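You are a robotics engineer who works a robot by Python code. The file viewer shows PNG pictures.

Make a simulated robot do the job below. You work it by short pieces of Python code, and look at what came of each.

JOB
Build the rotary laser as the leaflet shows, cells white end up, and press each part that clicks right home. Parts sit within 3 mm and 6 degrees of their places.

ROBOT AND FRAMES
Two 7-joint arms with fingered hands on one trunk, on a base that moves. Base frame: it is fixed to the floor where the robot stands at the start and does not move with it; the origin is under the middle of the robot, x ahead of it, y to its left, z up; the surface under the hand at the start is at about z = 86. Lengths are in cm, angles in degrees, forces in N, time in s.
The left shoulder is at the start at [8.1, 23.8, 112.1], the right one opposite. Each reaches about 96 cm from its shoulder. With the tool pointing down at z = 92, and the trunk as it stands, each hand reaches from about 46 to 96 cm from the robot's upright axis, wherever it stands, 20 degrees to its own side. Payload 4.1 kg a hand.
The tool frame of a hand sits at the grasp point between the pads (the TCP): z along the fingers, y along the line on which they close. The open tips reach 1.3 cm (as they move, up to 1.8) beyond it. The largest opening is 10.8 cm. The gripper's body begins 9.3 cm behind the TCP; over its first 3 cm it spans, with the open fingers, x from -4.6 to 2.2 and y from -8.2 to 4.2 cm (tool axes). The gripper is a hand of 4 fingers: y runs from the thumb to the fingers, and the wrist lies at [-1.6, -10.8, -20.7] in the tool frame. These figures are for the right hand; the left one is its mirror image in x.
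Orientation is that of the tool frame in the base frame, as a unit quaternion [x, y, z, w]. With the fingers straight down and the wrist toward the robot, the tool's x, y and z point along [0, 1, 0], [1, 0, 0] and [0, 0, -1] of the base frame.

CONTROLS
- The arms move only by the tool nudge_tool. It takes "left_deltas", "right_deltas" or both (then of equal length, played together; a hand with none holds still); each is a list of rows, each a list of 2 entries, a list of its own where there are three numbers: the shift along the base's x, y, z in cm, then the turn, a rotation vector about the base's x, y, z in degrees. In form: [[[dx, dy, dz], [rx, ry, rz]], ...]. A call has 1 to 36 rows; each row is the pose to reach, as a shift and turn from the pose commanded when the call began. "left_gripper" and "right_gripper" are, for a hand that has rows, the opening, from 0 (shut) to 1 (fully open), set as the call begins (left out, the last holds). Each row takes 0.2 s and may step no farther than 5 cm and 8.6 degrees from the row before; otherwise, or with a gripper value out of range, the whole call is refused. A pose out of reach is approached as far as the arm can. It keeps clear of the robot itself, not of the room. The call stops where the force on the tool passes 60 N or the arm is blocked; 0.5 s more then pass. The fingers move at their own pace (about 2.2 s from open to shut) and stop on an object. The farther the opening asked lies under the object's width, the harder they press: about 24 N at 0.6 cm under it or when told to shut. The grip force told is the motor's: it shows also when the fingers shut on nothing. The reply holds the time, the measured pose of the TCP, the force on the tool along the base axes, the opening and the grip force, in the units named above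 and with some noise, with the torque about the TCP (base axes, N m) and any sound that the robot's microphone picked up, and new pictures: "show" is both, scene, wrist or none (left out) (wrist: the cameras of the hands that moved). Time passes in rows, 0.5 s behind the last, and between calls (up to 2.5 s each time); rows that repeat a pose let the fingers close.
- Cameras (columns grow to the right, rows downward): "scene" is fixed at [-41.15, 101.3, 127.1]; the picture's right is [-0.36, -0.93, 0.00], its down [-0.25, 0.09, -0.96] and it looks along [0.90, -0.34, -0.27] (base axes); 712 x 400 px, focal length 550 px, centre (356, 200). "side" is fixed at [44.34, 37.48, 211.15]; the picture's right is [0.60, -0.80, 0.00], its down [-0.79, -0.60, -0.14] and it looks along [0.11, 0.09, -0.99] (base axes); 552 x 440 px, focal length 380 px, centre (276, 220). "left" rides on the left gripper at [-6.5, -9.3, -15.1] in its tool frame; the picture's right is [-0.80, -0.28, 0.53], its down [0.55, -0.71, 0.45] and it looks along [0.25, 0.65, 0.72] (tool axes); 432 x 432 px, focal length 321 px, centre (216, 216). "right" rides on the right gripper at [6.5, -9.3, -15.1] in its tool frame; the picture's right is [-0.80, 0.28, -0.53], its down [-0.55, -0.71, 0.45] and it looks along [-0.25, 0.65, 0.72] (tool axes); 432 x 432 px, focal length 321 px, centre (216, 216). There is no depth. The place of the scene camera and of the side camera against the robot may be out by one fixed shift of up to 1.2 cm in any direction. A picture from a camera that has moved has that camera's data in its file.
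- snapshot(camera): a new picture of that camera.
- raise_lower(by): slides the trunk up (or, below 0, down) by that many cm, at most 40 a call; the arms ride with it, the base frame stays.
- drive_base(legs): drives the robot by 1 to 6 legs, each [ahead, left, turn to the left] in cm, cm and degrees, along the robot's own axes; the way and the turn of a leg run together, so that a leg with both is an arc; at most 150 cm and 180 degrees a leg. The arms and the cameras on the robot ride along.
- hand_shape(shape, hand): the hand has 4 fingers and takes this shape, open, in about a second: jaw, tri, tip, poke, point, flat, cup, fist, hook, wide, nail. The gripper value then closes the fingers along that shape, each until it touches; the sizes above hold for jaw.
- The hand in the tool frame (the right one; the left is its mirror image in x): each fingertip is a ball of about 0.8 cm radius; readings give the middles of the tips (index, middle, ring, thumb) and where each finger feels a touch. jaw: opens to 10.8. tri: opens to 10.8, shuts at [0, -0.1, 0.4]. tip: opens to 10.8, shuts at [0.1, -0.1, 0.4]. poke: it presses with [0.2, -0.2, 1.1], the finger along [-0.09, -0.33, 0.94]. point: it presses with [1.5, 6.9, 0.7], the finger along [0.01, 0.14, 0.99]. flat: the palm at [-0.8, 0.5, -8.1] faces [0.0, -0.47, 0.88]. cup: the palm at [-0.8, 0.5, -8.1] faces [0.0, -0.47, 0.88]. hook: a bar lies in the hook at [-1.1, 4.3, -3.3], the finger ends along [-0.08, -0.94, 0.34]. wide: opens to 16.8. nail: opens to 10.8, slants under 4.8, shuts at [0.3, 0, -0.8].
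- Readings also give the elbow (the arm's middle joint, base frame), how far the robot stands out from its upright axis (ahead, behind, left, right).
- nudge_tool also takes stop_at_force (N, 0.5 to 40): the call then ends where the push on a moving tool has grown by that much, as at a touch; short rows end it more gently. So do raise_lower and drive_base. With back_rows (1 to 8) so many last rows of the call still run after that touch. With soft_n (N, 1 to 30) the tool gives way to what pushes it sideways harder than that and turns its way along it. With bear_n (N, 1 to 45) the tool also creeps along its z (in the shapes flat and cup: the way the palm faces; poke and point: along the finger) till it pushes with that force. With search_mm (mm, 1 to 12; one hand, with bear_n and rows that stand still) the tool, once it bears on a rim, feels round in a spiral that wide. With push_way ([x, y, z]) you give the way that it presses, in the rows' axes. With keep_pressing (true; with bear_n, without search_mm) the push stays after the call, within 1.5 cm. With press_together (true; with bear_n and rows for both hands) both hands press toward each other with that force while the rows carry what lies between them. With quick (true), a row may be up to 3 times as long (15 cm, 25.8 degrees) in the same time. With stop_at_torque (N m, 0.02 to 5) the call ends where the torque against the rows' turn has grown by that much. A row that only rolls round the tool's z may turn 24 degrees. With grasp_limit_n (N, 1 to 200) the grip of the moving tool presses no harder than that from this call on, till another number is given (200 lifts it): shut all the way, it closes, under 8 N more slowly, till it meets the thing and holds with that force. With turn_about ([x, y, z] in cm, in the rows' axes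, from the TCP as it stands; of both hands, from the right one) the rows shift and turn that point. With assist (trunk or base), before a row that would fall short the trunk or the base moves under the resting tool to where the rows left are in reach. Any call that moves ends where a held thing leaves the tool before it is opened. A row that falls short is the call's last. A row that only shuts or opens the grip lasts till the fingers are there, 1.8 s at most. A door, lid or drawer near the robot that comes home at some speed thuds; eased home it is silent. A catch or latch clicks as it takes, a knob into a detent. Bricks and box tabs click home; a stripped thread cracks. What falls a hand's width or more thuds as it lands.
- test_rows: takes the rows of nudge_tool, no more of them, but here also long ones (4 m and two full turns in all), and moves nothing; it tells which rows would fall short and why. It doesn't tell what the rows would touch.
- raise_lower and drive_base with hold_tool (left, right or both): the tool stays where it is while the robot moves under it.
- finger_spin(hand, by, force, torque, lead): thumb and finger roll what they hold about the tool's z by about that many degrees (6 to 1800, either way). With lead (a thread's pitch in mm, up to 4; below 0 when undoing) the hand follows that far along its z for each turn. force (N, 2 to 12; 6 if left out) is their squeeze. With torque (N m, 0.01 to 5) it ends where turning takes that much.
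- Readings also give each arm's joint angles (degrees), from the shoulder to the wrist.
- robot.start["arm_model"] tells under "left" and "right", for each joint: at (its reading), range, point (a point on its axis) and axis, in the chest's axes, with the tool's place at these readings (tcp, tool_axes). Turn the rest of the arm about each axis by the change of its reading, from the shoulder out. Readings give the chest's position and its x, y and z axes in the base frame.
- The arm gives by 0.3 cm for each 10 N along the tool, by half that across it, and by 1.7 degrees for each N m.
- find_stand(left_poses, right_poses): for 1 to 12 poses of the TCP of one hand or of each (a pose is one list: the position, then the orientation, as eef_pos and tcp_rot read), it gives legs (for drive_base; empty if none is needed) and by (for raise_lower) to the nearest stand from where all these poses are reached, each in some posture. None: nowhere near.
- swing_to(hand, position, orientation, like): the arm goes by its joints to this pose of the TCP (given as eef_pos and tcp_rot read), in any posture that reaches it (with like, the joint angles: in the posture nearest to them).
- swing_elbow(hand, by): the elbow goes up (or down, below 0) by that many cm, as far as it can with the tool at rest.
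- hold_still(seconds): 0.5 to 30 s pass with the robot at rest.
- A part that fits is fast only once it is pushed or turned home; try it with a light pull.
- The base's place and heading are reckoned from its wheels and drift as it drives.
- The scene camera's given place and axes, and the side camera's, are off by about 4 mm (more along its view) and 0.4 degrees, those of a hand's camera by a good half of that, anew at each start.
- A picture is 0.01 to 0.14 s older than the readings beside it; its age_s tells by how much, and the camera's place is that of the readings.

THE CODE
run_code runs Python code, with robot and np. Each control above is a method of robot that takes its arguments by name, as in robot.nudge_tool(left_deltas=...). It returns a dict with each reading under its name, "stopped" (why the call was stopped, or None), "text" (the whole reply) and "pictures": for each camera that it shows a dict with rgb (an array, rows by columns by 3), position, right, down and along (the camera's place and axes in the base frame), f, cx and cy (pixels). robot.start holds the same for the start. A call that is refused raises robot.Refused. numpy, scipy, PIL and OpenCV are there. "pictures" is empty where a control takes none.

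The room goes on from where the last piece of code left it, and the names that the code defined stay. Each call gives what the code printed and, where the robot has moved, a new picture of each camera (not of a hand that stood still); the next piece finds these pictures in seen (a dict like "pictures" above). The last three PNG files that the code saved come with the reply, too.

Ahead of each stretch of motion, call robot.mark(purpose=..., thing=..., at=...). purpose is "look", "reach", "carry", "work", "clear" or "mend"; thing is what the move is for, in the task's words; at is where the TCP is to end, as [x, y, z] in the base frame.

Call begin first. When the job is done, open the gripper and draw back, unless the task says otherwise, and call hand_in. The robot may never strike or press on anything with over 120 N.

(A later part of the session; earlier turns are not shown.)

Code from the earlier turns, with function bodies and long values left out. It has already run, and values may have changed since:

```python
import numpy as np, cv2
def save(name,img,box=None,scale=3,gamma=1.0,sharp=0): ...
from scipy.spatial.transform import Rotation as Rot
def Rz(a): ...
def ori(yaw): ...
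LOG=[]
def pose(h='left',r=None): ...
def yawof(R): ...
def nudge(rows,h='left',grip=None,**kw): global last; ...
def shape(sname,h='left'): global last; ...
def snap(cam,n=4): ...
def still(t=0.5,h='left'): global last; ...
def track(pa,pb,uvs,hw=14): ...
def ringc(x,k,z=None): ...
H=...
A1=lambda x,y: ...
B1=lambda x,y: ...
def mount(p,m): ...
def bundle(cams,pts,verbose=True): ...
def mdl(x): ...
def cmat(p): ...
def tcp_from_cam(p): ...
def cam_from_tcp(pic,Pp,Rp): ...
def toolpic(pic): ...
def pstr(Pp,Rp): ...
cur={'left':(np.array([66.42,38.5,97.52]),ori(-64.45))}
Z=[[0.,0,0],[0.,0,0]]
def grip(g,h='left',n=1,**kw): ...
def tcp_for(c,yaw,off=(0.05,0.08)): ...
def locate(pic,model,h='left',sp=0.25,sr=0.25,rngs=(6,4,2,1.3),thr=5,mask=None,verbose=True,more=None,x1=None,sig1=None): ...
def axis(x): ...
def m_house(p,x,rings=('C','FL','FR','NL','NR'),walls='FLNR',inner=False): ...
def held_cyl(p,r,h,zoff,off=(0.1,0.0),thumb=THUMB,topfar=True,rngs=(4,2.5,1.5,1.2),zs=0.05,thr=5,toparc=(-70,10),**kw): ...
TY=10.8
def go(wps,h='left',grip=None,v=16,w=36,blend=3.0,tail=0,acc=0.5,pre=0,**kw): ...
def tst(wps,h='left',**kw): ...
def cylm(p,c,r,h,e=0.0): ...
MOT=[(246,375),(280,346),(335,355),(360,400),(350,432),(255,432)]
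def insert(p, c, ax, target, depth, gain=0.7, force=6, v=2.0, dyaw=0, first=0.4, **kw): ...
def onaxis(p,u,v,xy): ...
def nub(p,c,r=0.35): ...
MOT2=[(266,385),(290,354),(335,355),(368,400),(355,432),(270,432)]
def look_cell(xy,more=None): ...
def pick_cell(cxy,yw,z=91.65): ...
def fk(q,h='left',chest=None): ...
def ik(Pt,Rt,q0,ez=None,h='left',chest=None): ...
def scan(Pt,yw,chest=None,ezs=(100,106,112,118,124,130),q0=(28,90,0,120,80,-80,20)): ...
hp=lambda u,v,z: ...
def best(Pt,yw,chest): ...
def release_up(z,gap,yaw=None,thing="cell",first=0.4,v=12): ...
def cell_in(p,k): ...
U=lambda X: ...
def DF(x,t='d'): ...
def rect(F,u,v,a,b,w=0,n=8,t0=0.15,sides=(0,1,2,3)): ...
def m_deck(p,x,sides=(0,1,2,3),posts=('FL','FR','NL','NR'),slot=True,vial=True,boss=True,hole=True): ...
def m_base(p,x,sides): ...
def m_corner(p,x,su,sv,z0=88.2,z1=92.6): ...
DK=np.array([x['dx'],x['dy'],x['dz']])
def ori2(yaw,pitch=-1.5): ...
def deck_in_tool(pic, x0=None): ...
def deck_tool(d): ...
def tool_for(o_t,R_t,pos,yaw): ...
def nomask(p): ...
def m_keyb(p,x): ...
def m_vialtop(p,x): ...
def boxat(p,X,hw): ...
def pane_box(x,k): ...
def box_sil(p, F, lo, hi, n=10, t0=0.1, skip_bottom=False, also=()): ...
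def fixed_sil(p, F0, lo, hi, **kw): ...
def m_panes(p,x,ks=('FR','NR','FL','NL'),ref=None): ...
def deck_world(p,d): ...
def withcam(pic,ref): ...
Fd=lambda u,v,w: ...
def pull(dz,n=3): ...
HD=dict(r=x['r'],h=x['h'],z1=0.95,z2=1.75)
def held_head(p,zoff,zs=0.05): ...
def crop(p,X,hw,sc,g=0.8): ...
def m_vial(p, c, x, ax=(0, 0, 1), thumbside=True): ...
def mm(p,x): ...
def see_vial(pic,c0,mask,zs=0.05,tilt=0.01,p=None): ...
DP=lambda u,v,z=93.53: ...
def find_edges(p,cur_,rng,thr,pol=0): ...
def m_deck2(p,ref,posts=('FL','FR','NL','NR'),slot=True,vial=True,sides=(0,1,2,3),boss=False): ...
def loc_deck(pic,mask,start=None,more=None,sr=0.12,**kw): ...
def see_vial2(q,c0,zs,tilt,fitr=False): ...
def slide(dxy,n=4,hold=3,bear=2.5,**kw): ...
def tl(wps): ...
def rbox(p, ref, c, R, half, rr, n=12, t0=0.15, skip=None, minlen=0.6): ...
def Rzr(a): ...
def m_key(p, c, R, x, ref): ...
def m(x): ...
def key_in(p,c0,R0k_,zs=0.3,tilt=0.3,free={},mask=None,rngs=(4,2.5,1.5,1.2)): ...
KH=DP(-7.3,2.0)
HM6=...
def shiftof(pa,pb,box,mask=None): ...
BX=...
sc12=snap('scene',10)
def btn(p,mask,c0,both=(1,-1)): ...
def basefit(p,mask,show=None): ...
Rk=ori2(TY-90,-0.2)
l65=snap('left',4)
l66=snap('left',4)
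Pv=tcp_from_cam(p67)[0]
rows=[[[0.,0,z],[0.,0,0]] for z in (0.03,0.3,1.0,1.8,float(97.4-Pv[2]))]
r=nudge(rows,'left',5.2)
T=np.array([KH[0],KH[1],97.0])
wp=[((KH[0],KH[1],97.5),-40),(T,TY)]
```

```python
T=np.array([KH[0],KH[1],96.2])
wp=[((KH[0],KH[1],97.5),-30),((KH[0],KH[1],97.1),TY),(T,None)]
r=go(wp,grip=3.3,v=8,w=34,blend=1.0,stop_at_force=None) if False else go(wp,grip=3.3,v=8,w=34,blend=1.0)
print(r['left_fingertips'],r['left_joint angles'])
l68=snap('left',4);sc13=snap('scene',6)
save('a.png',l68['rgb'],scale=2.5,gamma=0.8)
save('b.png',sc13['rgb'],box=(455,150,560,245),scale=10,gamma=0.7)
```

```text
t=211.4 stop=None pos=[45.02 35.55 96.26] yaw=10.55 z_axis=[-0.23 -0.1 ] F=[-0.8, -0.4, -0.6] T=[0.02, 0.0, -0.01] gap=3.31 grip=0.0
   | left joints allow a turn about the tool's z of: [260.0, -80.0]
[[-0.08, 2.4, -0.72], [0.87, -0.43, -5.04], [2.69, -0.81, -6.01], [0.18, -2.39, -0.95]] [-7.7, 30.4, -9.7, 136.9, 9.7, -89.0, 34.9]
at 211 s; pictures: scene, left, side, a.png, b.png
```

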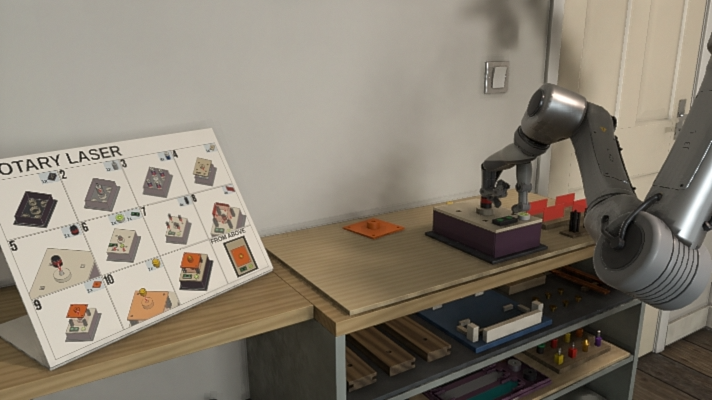

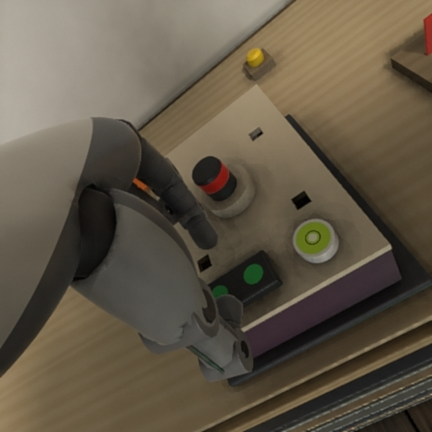

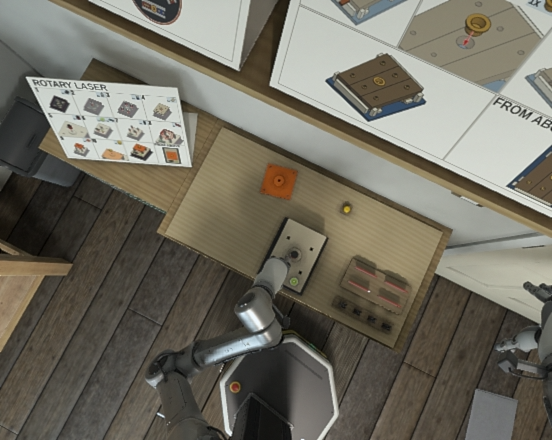

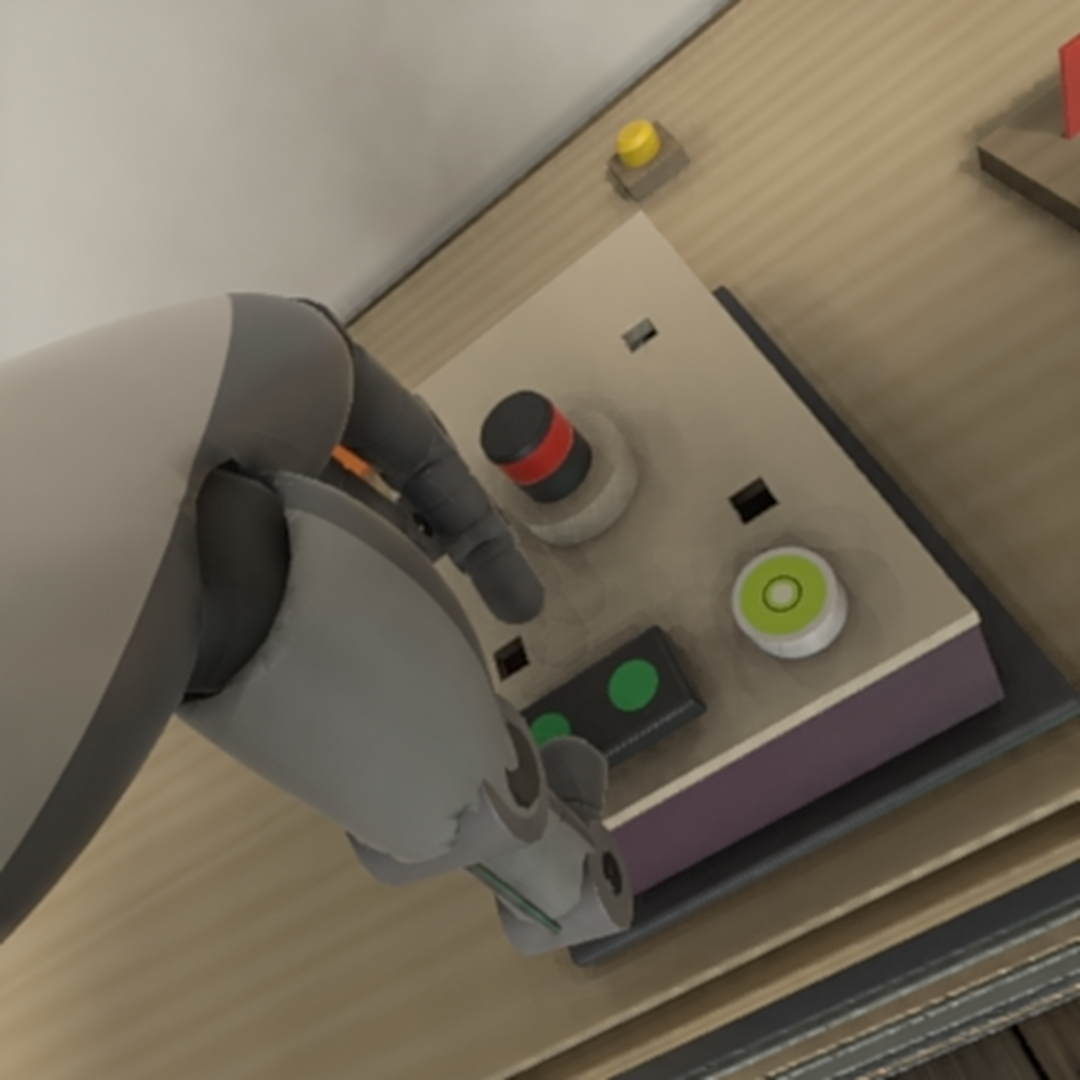

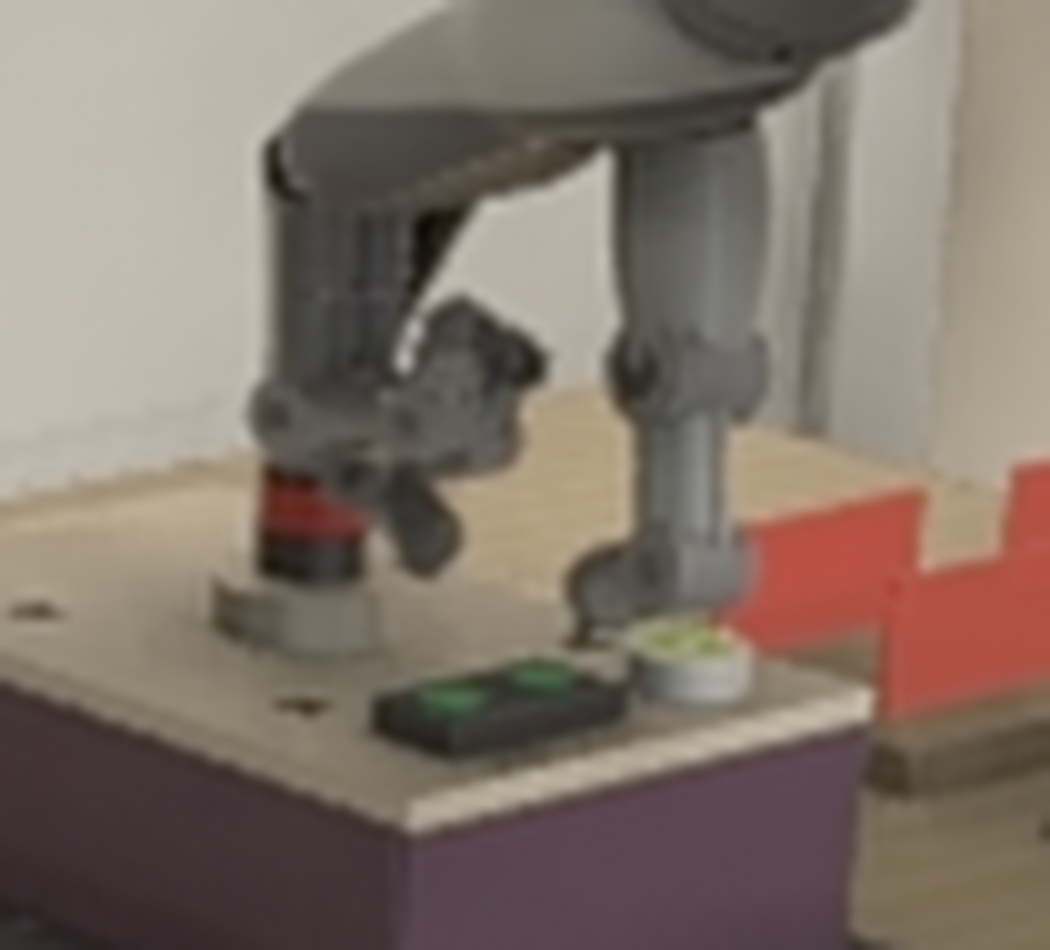

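```python
NM=[(0,140),(95,115),(135,122),(146,138),(172,160),(205,205),(219,240),(210,252),(195,250),(200,272),(212,285),(262,248),(285,285),(246,310),(256,345),(254,372),(210,385),(195,355),(150,356),(70,292),(0,378)]
st=(cur['left'][0],pose()[1])
p68=loc_deck(l68,[NM],start=st,posts=('FR','NR'),vial=False,slot=False,sides=(0,2,3),sr=0.2,boss=False)
Pv,Rv=tcp_from_cam(p68);cur['left']=(Pv,cur['left'][1])
T=DP(-7.3,2.5,93.55)
r=go([((T[0],T[1],95.2),ori(TY)),(T,None)],v=2.5,blend=0.4,acc=0.3,stop_at_force=3)
print(r['left_fingertips'])
l69=snap('left',4);sc14=snap('scene',6)
save('a.png',l69['rgb'],box=(130,130,330,400),scale=4,gamma=0.7)
save('b.png',sc14['rgb'],box=(455,150,560,245),scale=10,gamma=0.7)
```

```text
Kx=-0.191(0.020) Ky=-0.118(0.041) Kz=-0.024(0.055) Ka=0.093(0.112) Kb=-0.277(0.108) Kc=0.002(0.049)
n 118 med|r| 0.08
vision TCP [44.76 35.55 96.23] yaw=10.55 zax=[ 0.04 -0.01]  | cur [44.88 35.64 96.2 ] yaw=10.55 zax=[-0.23 -0.1 ]
t=213.2 stop=None pos=[44.9 36.1 93.7] yaw=10.46 z_axis=[-0.23 -0.1 ] F=[0.8, 0.1, 1.7] T=[0.06, -0.07, 0.01] gap=3.31 grip=0.1
   | left_touch: [[-0.47, 2.08, 0.12], -, -, -]
   | left joints allow a turn about the tool's z of: [260.0, -90.0]
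[[-0.16, 2.44, -0.84], [0.87, -0.43, -5.04], [2.69, -0.81, -6.01], [0.18, -2.39, -0.95]]
at 213 s; pictures: scene, left, side, a.png, b.png
```

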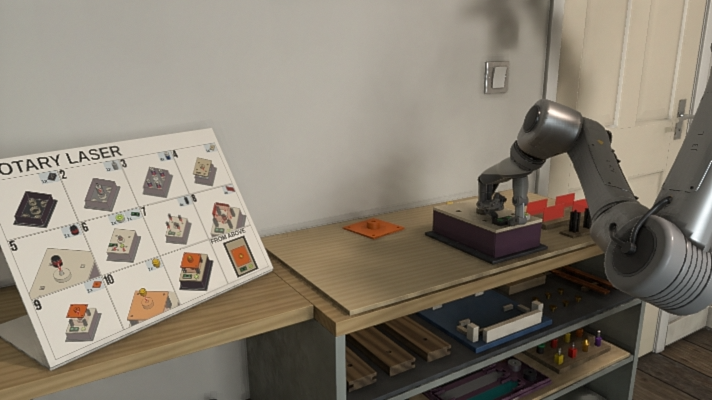

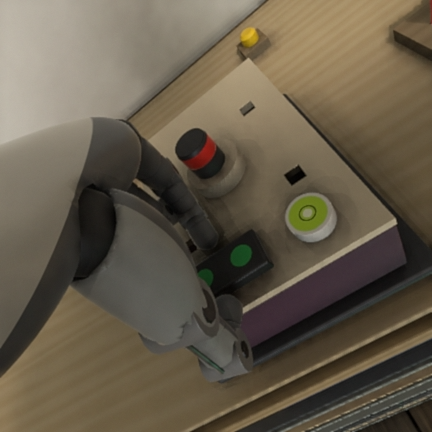

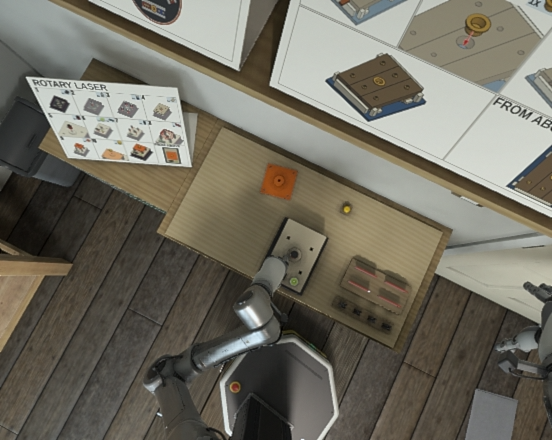

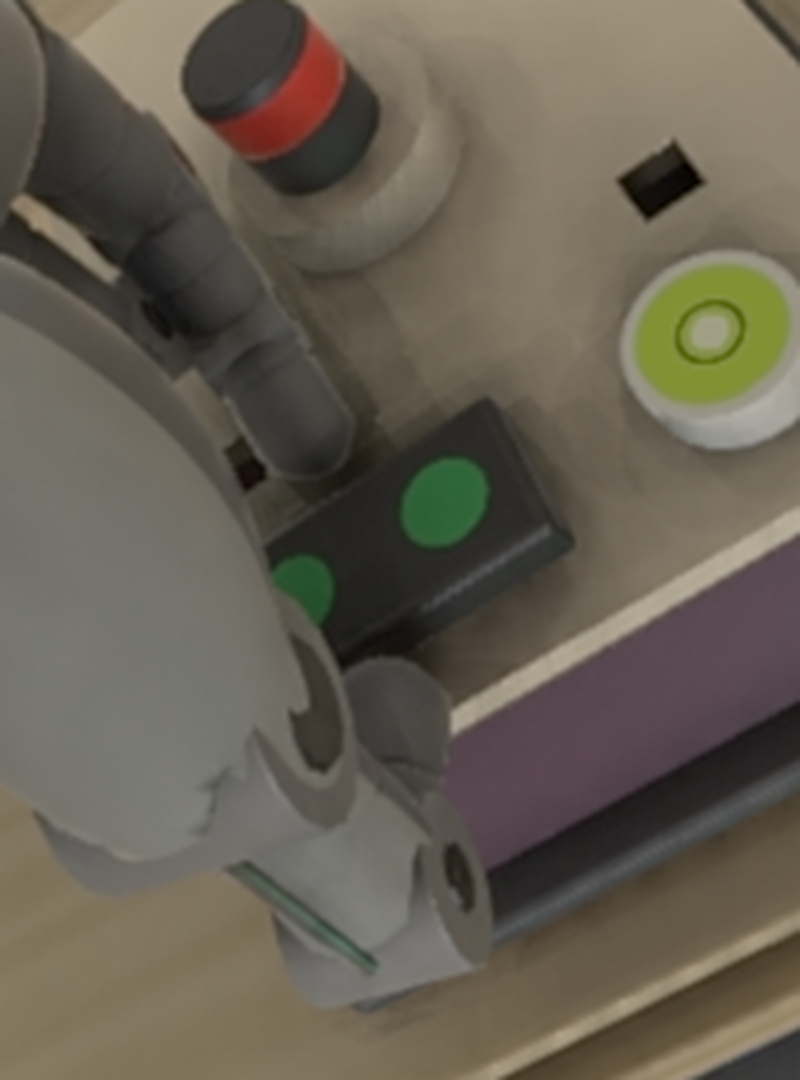

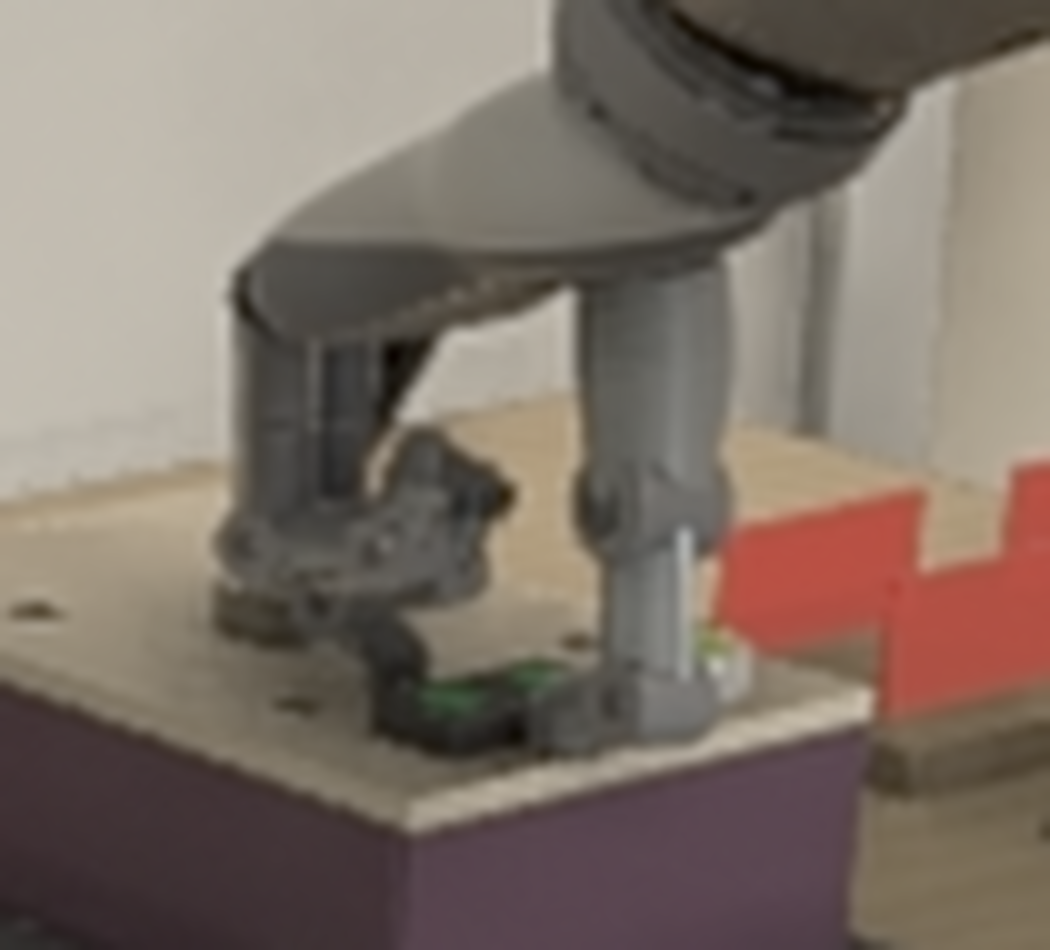

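```python
robot.mark(purpose="work",thing="keypad",at=[44.79,36.13,93.9])
z0=pose()[0][2]
r=nudge([Z]*4,grip=0.0,grasp_limit_n=7,bear_n=3)
print(r['left_fingertips'],r.get('heard'),pose()[0][2]-z0)
l70=snap('left',4)
save('a.png',l70['rgb'],box=(130,130,330,400),scale=4,gamma=0.7)
```

```text
t=215.2 stop=None pos=[45.02 36.14 93.51] yaw=10.55 z_axis=[-0.23 -0.1 ] F=[-1.4, 1.4, 2.9] T=[-0.04, 0.02, 0.03] gap=2.04 grip=6.8
   | left_mean force: [-1.48, 1.74, 2.09]
   | left_touch: [[-0.29, 1.23, -0.51], -, -, [0.05, -1.31, -0.82]]
   | left joints allow a turn about the tool's z of: [260.0, -90.0]
[[-0.26, 1.68, -0.78], [0.83, -0.4, -6.09], [2.77, -0.6, -6.88], [0.0, -1.98, -0.88]] None -0.18999999999999773
at 215 s; pictures: scene, left, side, a.png
```

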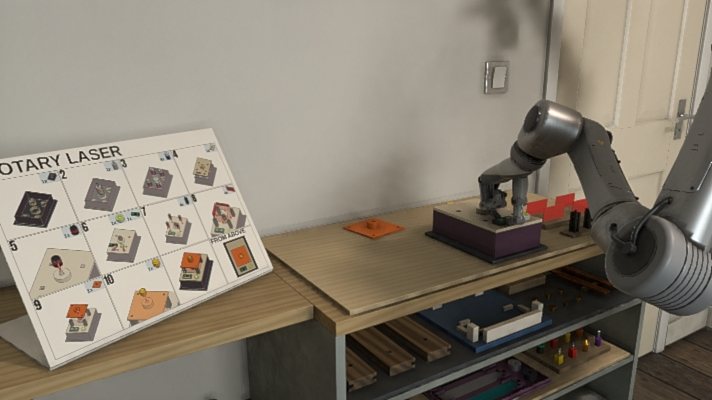

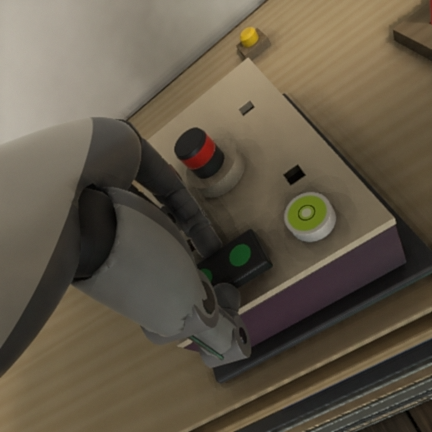

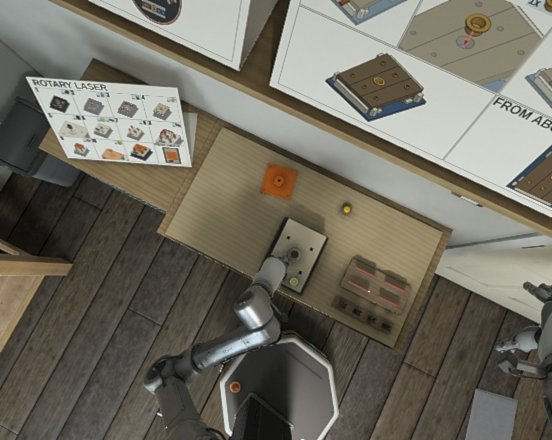

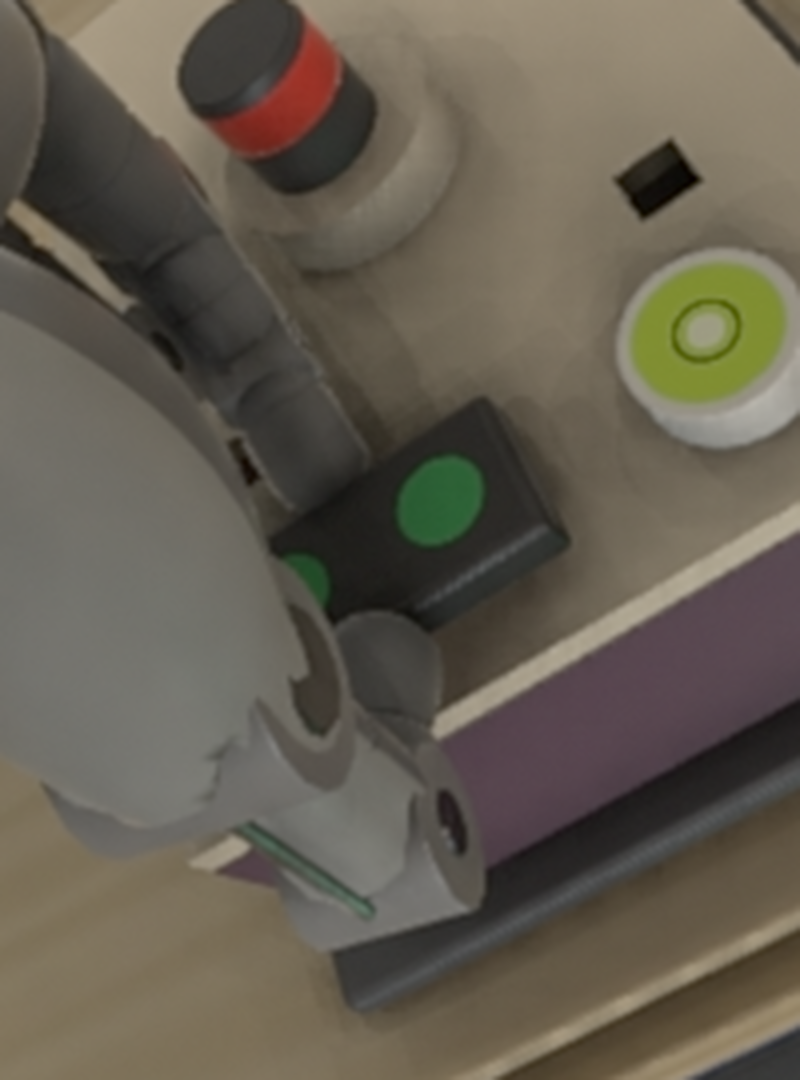

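```python
cur['left']=(cur['left'][0]+[0,0,-0.1],cur['left'][1])
r=pull(0.35,n=3)
print(r['left_fingertips'],r.get('heard'))
l71=snap('left',4);save('a.png',l71['rgb'],box=(130,130,330,400),scale=4,gamma=0.7)
print('keypad in picture',track(l70,l71,[(240,255)],hw=10),'vial',track(l70,l71,[(306,212)],hw=12),'holes',track(l70,l71,[(294,175),(246,108)],hw=10),'head',track(l70,l71,[(195,145)],hw=14),'base',track(l70,l71,[(219,381),(287,96),(253,42)],hw=10))
```

```text
t=216.6 stop=None pos=[44.95 36.06 93.64] yaw=10.46 z_axis=[-0.32 -0.03] F=[-1.9, 0.1, -2.1] T=[-0.03, -0.04, -0.01] gap=1.92 grip=7.0
   | left_mean force: [-2.36, 0.46, -1.95]
   | left_touch: [[-0.19, 1.08, -0.84], -, -, [-0.09, -1.34, -0.82]]
   | left joints allow a turn about the tool's z of: [260.0, -90.0]
[[-0.26, 1.68, -0.78], [0.93, -0.28, -6.34], [2.78, -0.42, -7.12], [0.0, -1.98, -0.88]] None
keypad in picture [[0.95 0.57]] vial [[0.74 0.76]] holes [[0.8  0.82]
 [0.89 1.16]] head [[1.56 1.8 ]] base [[1.58 0.21]
 [0.7  1.08]
 [0.56 0.87]]
at 217 s; pictures: scene, side, a.png
```

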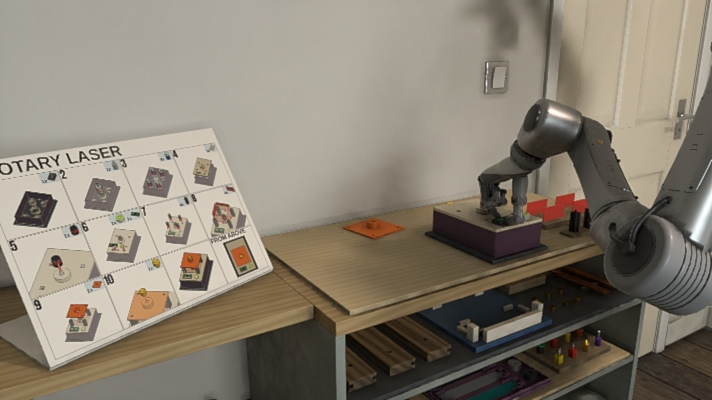

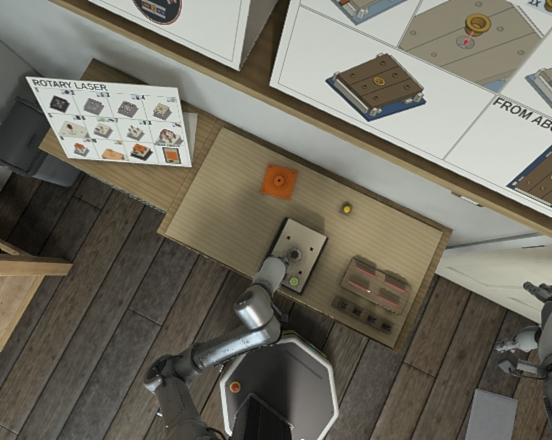

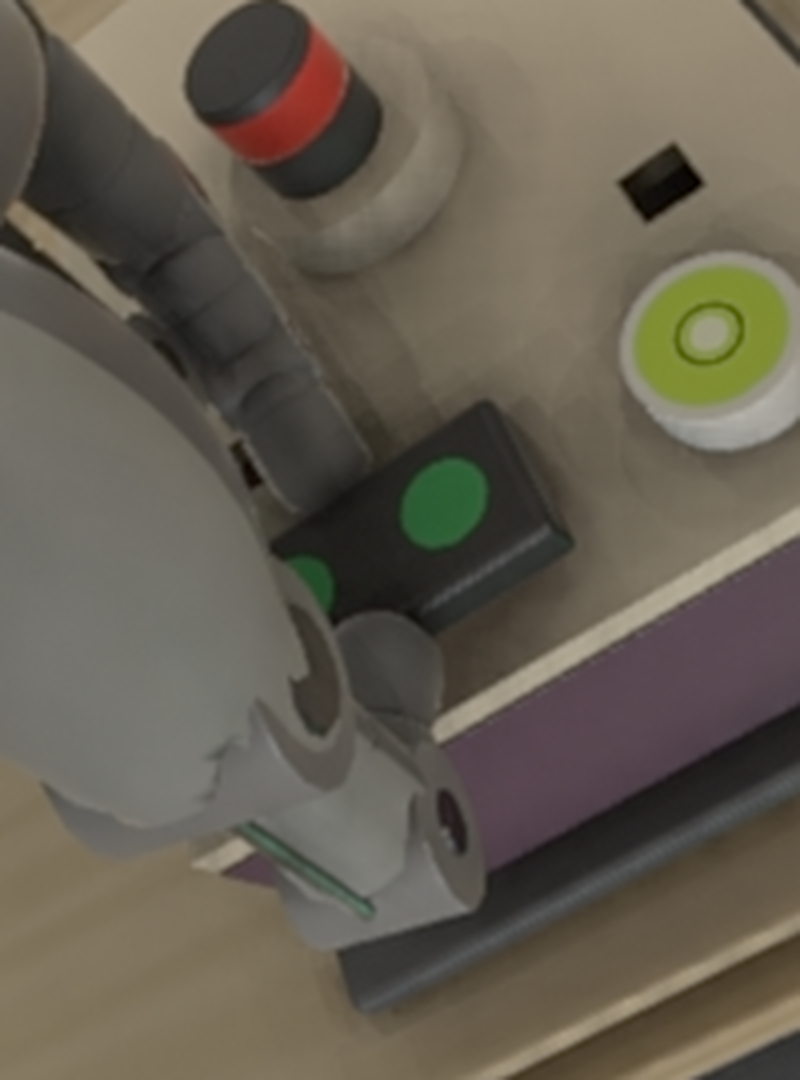

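```python
d=np.array([-0.14,0.0,0.1])
rows=[[[float(t*k) for t in d],[0.,0,0]] for k in(0.5,1,1,1,1)]
r=nudge(rows);cur['left']=(cur['left'][0]+d,cur['left'][1])
print(r['left_fingertips'],r.get('heard'))
l72=snap('left',4);save('a.png',l72['rgb'],box=(130,130,330,400),scale=4,gamma=0.7)
sc15=snap('scene',8)
print('keypad in picture',track(l71,l72,[(240,255)],hw=10),'vial',track(l71,l72,[(306,212)],hw=12),'holes',track(l71,l72,[(294,175),(246,108)],hw=10),'head',track(l71,l72,[(195,145)],hw=14),'base',track(l71,l72,[(219,381),(287,96),(253,42)],hw=10))
for k,b in {**BX,'kL':(491,217,501,227)}.items(): print(k,shiftof(sc14,sc15,b))
```

```text
t=218.1 stop=None pos=[44.95 36.03 93.83] yaw=10.55 z_axis=[-0.32 -0.03] F=[-0.2, 1.8, -1.6] T=[0.01, 0.0, 0.02] gap=1.91 grip=6.8
   | left_mean force: [0.31, 0.99, -1.52]
   | left_touch: [[-0.19, 1.08, -0.65], -, -, [0.04, -1.12, -0.64]]
   | left joints allow a turn about the tool's z of: [260.0, -90.0]
[[-0.17, 1.68, -0.73], [0.93, -0.28, -6.34], [2.78, -0.42, -7.12], [0.0, -1.98, -0.88]] None
keypad in picture [[-0.23 -0.7 ]] vial [[-0.47 -0.71]] holes [[-0.55 -0.38]
 [-0.39  0.12]] head [[-0.17 -0.01]] base [[ 0.59 -1.35]
 [-0.07  0.35]
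 [ 0.1   0.38]]
head [ 2.21 -2.27]
deck left far [1.1  0.01]
deck left mid [-0.61 -0.9 ]
deck left near [ 1.58 -0.26]
deck near [-0.19 -0.83]
hole FL [ 0.38 -0.27]
base [ 0.04 -0.04]
base near [ 0.03 -0.04]
roof [-0.02  0.  ]
vial [-1.76 -0.93]
kL [ 2.18 -0.11]
at 218 s; pictures: scene, side, a.png
```

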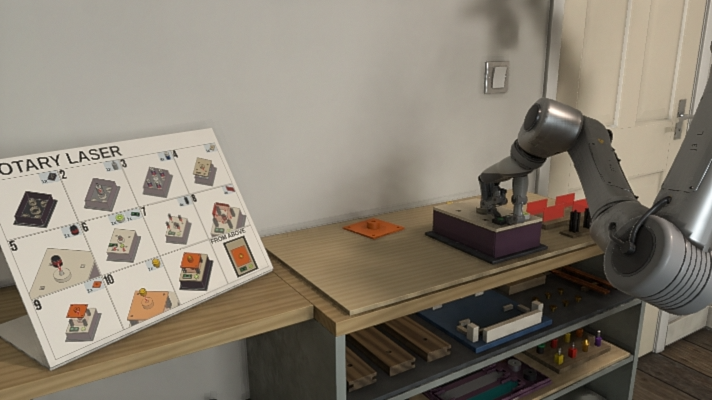

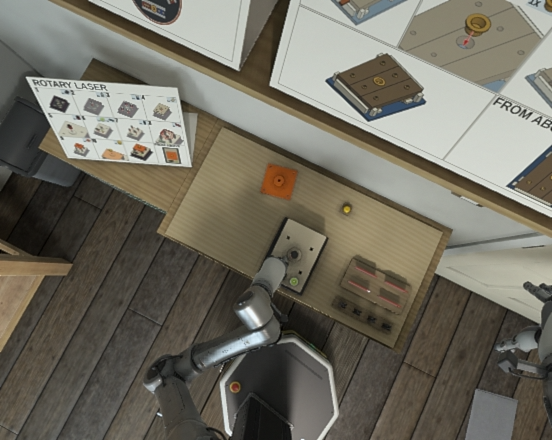

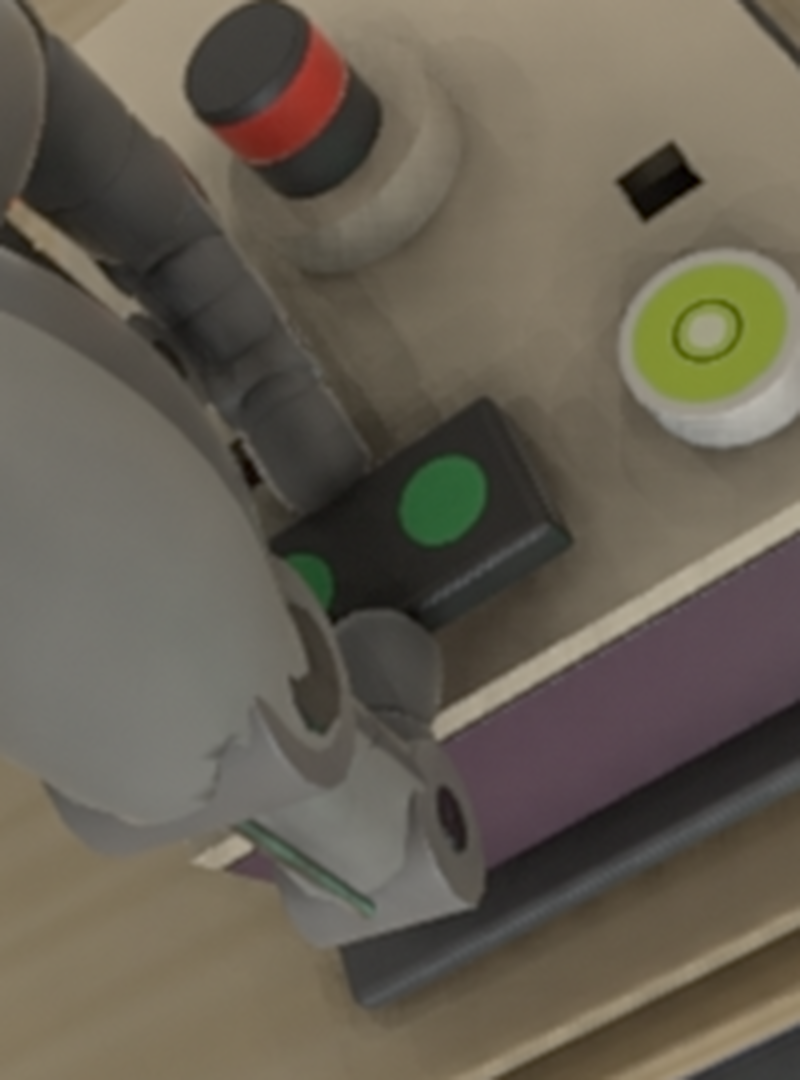

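```python
save('a.png',sc14['rgb'],box=(425,195,555,270),scale=9,gamma=0.7)
save('b.png',sc15['rgb'],box=(425,195,555,270),scale=9,gamma=0.7)
dd=(sc15['rgb']-sc14['rgb'])*3+128
save('c.png',dd,box=(425,195,555,270),scale=9)
```

```text
at 218 s; pictures: a.png, b.png, c.png
```

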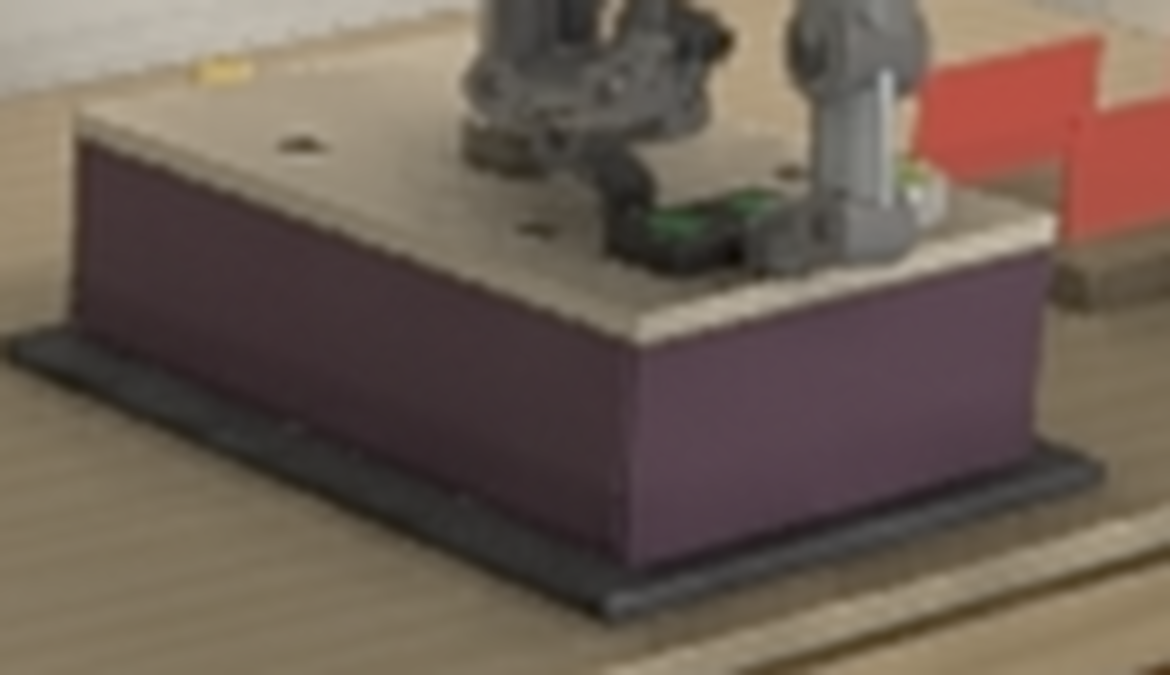

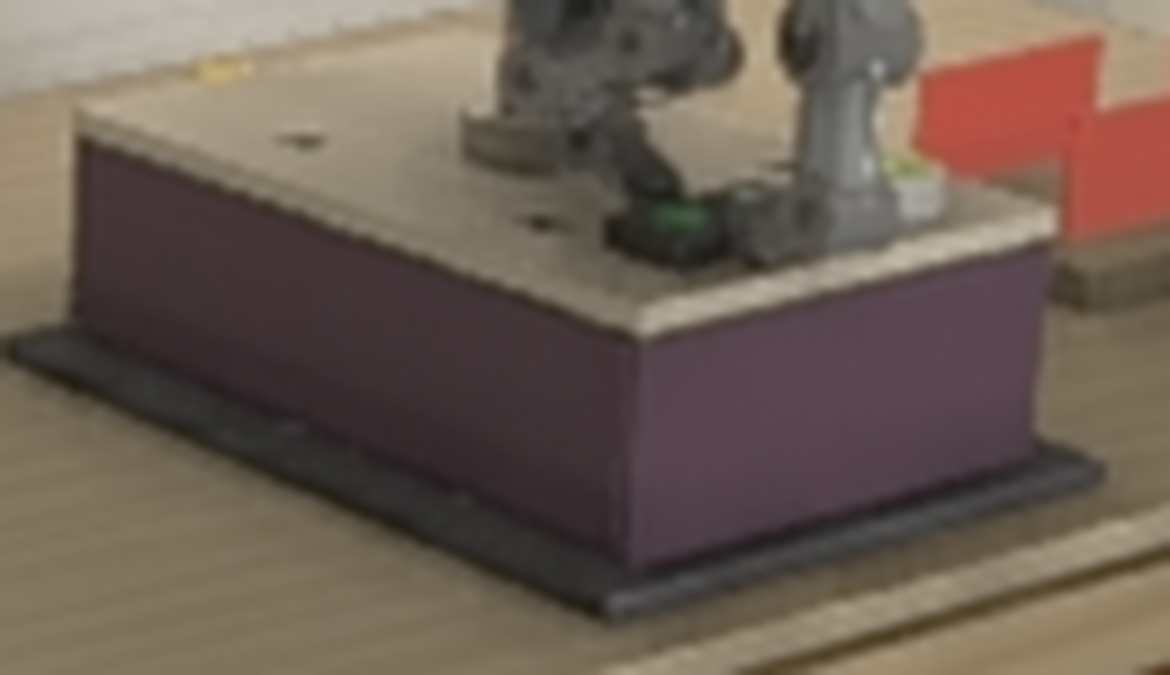

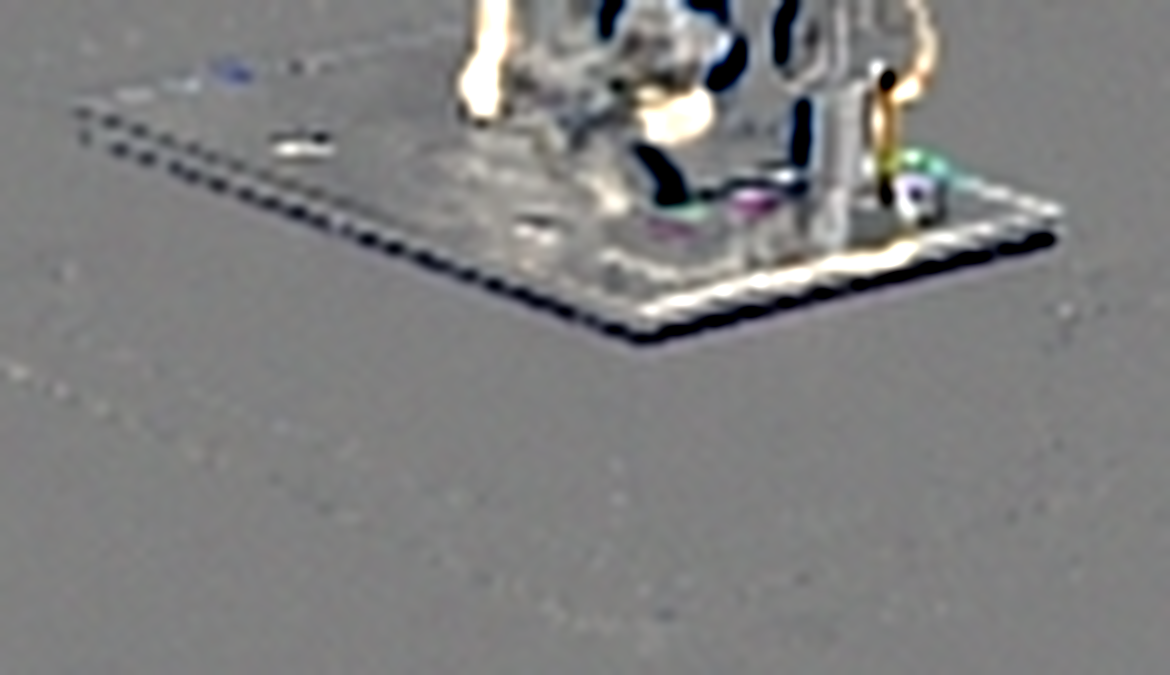

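```python
for q in LOG:
    if 95<q['t']<150: print(q['t'],q['left_eef_pos'],round(yawof(Rot.from_quat(q['left_tcp_rot'])),1),'F',q['left_force'],q.get('left_mean force'),'T',q['left_torque'],'gap',q['left_finger_gap'],q['left_grip_force'],q.get('left_touch'),q.get('heard'),(q['stopped'] or '')[:20])
print(HD,DK,MOT,MOT2)
```

```text
95.6 [57.48, 39.1, 96.38] -45.3 F [0.1, 0.7, -0.4] None T [-0.02, 0.03, 0.0] gap 2.66 0.1 None None 
98.0 [50.85, 55.54, 93.85] -86.3 F [0.7, -0.4, -0.5] [0.3, -0.29, -0.09] T [0.0, 0.02, 0.0] gap 5.79 0.0 None None 
99.3 [50.72, 55.56, 90.03] -86.4 F [-0.2, 0.2, 0.5] None T [-0.03, -0.01, 0.02] gap 5.46 0.0 None None 
100.8 [50.66, 55.47, 89.47] -86.3 F [-0.4, 0.7, -0.6] None T [-0.02, -0.03, 0.0] gap 5.46 0.1 None None stopped in row 5 (le
102.0 [50.64, 55.51, 89.45] -86.2 F [-1.3, -0.1, 6.8] [-1.0, 0.22, 4.22] T [0.25, 0.07, 0.04] gap 5.4 0.0 [None, None, None, [0.0, -3.82, 1.25]] None 
103.0 [50.63, 55.62, 89.34] -86.1 F [-0.6, -1.4, 5.2] [0.17, -1.17, 6.08] T [-0.2, 0.01, 0.0] gap 5.48 0.0 [[-1.36, 3.58, 1.28], [1.39, 3.42, 1.3], None, None] None 
105.3 [50.73, 55.59, 89.23] -86.3 F [0.8, -0.3, 6.8] [0.55, -0.85, 5.05] T [-0.12, -0.07, -0.12] gap 3.11 23.8 [[-0.68, 1.59, 0.3], [0.92, 1.68, 0.55], None, [-0.04, -2.1, 0.26]] None 
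107.0 [50.85, 55.51, 90.44] -86.0 F [-0.3, -0.2, -2.2] None T [0.04, 0.01, 0.04] gap 3.14 23.7 [[-0.76, 1.71, 0.25], [0.72, 1.56, 0.44], None, [0.0, -1.99, 0.3]] None 
113.0 [52.55, 34.87, 98.47] -80.3 F [-0.7, -0.2, -0.9] None T [-0.02, -0.01, 0.02] gap 2.93 23.2 [[-0.74, 1.65, 0.38], [0.84, 1.64, 0.35], None, [-0.07, -2.01, 0.22]] None 
115.5 [52.6, 35.04, 95.77] -82.0 F [0.5, -0.2, -2.3] None T [0.04, 0.02, -0.02] gap 2.93 23.5 [[-0.71, 1.63, 0.32], [0.93, 1.46, 0.36], None, [-0.01, -2.03, 0.27]] None 
117.5 [52.57, 35.2, 94.85] -82.0 F [1.8, -1.7, -0.5] None T [0.01, -0.05, -0.06] gap 2.94 24.1 [[-0.75, 1.66, 0.31], [0.7, 1.58, 0.38], None, [-0.01, -2.1, 0.31]] None stopped in row 7 (le
119.6 [52.54, 34.9, 94.72] -82.1 F [1.4, 0.3, 23.7] [1.63, 0.01, 19.22] T [0.3, 0.08, -0.03] gap 3.06 24.5 [[-0.78, 1.69, 0.41], [0.84, 1.66, 0.47], None, [-0.09, -2.43, 0.61]] snap 
121.1 [52.65, 35.0, 94.69] -82.2 F [2.9, -1.9, 3.3] [2.33, -1.51, 2.88] T [0.01, 0.0, -0.05] gap 2.98 24.4 [[-0.72, 1.71, 0.35], [0.66, 1.63, 0.49], None, [-0.11, -2.09, 0.35]] None 
122.4 [52.6, 34.95, 94.93] -82.2 F [0.5, -1.3, -6.9] [0.72, -1.6, -6.4] T [-0.05, -0.02, -0.07] gap 2.9 23.5 [[-0.69, 1.86, 0.38], [0.8, 1.55, 0.49], None, [-0.05, -1.98, 0.21]] None 
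125.9 [52.57, 35.02, 98.85] -75.9 F [-0.5, -0.6, 0.0] None T [-0.03, 0.01, 0.0] gap 4.6 0.1 None None 
129.6 [79.41, 7.19, 91.55] -40.2 F [0.2, -0.5, -0.1] [0.1, 0.03, -0.15] T [-0.01, 0.01, -0.02] gap 3.99 0.0 None None 
131.2 [79.61, 7.3, 88.51] -40.2 F [-0.6, -0.3, 0.1] None T [0.05, 0.0, 0.01] gap 3.99 0.0 None None 
133.3 [79.6, 7.3, 88.53] -40.2 F [-1.1, -0.9, 0.7] [0.15, 0.13, 0.33] T [-0.04, -0.01, 0.01] gap 1.69 12.4 [[-0.56, 0.85, 0.36], [0.64, 0.93, 0.42], None, [0.14, -1.27, 0.35]] None 
138.4 [52.51, 34.93, 98.18] -58.1 F [-0.2, 0.3, 0.0] [0.11, -0.06, -0.13] T [0.01, -0.01, 0.0] gap 1.76 12.6 [[-0.66, 0.88, 0.38], [0.67, 0.91, 0.43], None, [0.06, -1.21, 0.29]] None 
140.3 [52.59, 34.93, 97.07] -58.1 F [0.7, -0.3, 0.1] None T [0.01, 0.0, -0.04] gap 1.64 17.8 [[-0.67, 0.81, 0.42], [0.71, 0.91, 0.35], None, [0.05, -1.33, 0.35]] None stopped in row 7 (le
142.4 [52.52, 34.96, 96.24] -57.9 F [-1.9, 0.9, 15.4] [-1.25, 0.51, 10.47] T [0.0, 0.01, 0.03] gap 1.79 17.8 [[-0.66, 0.86, 0.36], [0.69, 0.75, 0.23], None, [0.12, -1.3, 0.25]] snap 
143.9 [52.62, 35.04, 96.46] -58.1 F [-0.4, 0.3, -2.2] [-0.25, -0.23, -1.85] T [0.01, 0.0, 0.01] gap 1.79 18.4 [[-0.55, 0.91, 0.46], [0.68, 0.94, 0.41], None, [0.12, -1.17, 0.28]] None 
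146.8 [52.63, 35.01, 100.14] -55.3 F [0.7, -0.4, 0.3] None T [-0.01, 0.04, -0.01] gap 3.99 0.0 None None 
{'r': np.float64(1.1371144470924275), 'h': np.float64(2.3170746106961855), 'z1': np.float64(1.0410970455178146), 'z2': np.float64(2.11032833925193)} [50.58 55.68 88.24] [(246, 375), (280, 346), (335, 355), (360, 400), (350, 432), (255, 432)] [(266, 385), (290, 354), (335, 355), (368, 400), (355, 432), (270, 432)]
at 218 s; pictures: none, as the robot has not moved
```

```python
robot.mark(purpose="mend",thing="deck",at=[52.43,35.04,94.9])
rows=[[[0.03,0,z],[0.,0,0]] for z in(-0.12,-0.24,-0.28)]
r=nudge(rows);print(r.get('heard'))
T0=DP(-7.3,2.5,93.66);cur['left']=(T0,ori(TY))
Hc=np.array([H['hx'],H['hy'],99.7])
Rb=ori2(-82,-1.0)
T=Hc-Rb.apply([0.0,-0.1,0])
wp=[(T0+[0,0,0.4],None),(T0+[0,0,4.2],ori(TY-8)),((T0[0]+2.5,T0[1]-0.3,99.7),ori(-25)),(T,Rb)]
tst(wp)
r=go(wp,grip=3.1,v=10,w=36,blend=1.5,pre=1)
shape('tri')
l73=snap('left',4);sc16=snap('scene',8)
save('a.png',l73['rgb'],scale=2.5,gamma=0.8)
for k,b in {**BX,'kL':(491,217,501,227)}.items(): print(k,shiftof(sc12,sc16,b))
```

```text
t=219.2 stop=None pos=[44.91 35.98 93.73] yaw=10.46 z_axis=[-0.16 -0.01] F=[1.1, -0.2, 0.5] T=[0.03, -0.02, -0.01] gap=1.94 grip=7.6
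   | left_touch: [[-0.13, 1.16, -0.71], -, -, [-0.09, -1.2, -0.79]]
   | left joints allow a turn about the tool's z of: [260.0, -90.0]
None
15 every row is in reach
t=224.0 stop=None pos=[52.58 34.76 99.61] yaw=-82.09 z_axis=[ 0.19 -1.13] F=[-0.1, 0.6, -0.7] T=[-0.01, 0.02, 0.01] gap=3.16 grip=0.1
   | left joints allow a turn about the tool's z of: [160.0, -130.0]
t=224.9 stop=None pos=[52.57 34.78 99.6 ] yaw=-81.98 z_axis=[ 0.19 -1.13] F=[0.0, 0.5, -0.1] T=[-0.01, -0.01, -0.01] gap=10.12 grip=0.1
[[-0.89, 5.8, 0.48], [0.98, 5.44, 0.38], [2.73, -0.69, -5.97], [0.71, -6.01, 0.21]]
head [ 0.05 -0.27]
deck left far [ 1.13 -0.4 ]
deck left mid [ 1.47 -0.07]
deck left near [-0.81 -0.84]
deck near [-0.29 -0.42]
hole FL [ 0.49 -0.51]
base [ 0.04 -0.08]
base near [ 0.03 -0.03]
roof [-0.14 -0.41]
vial [ 6.   -2.22]
kL [-0.09 -0.45]
at 225 s; pictures: scene, left, side, a.png
```

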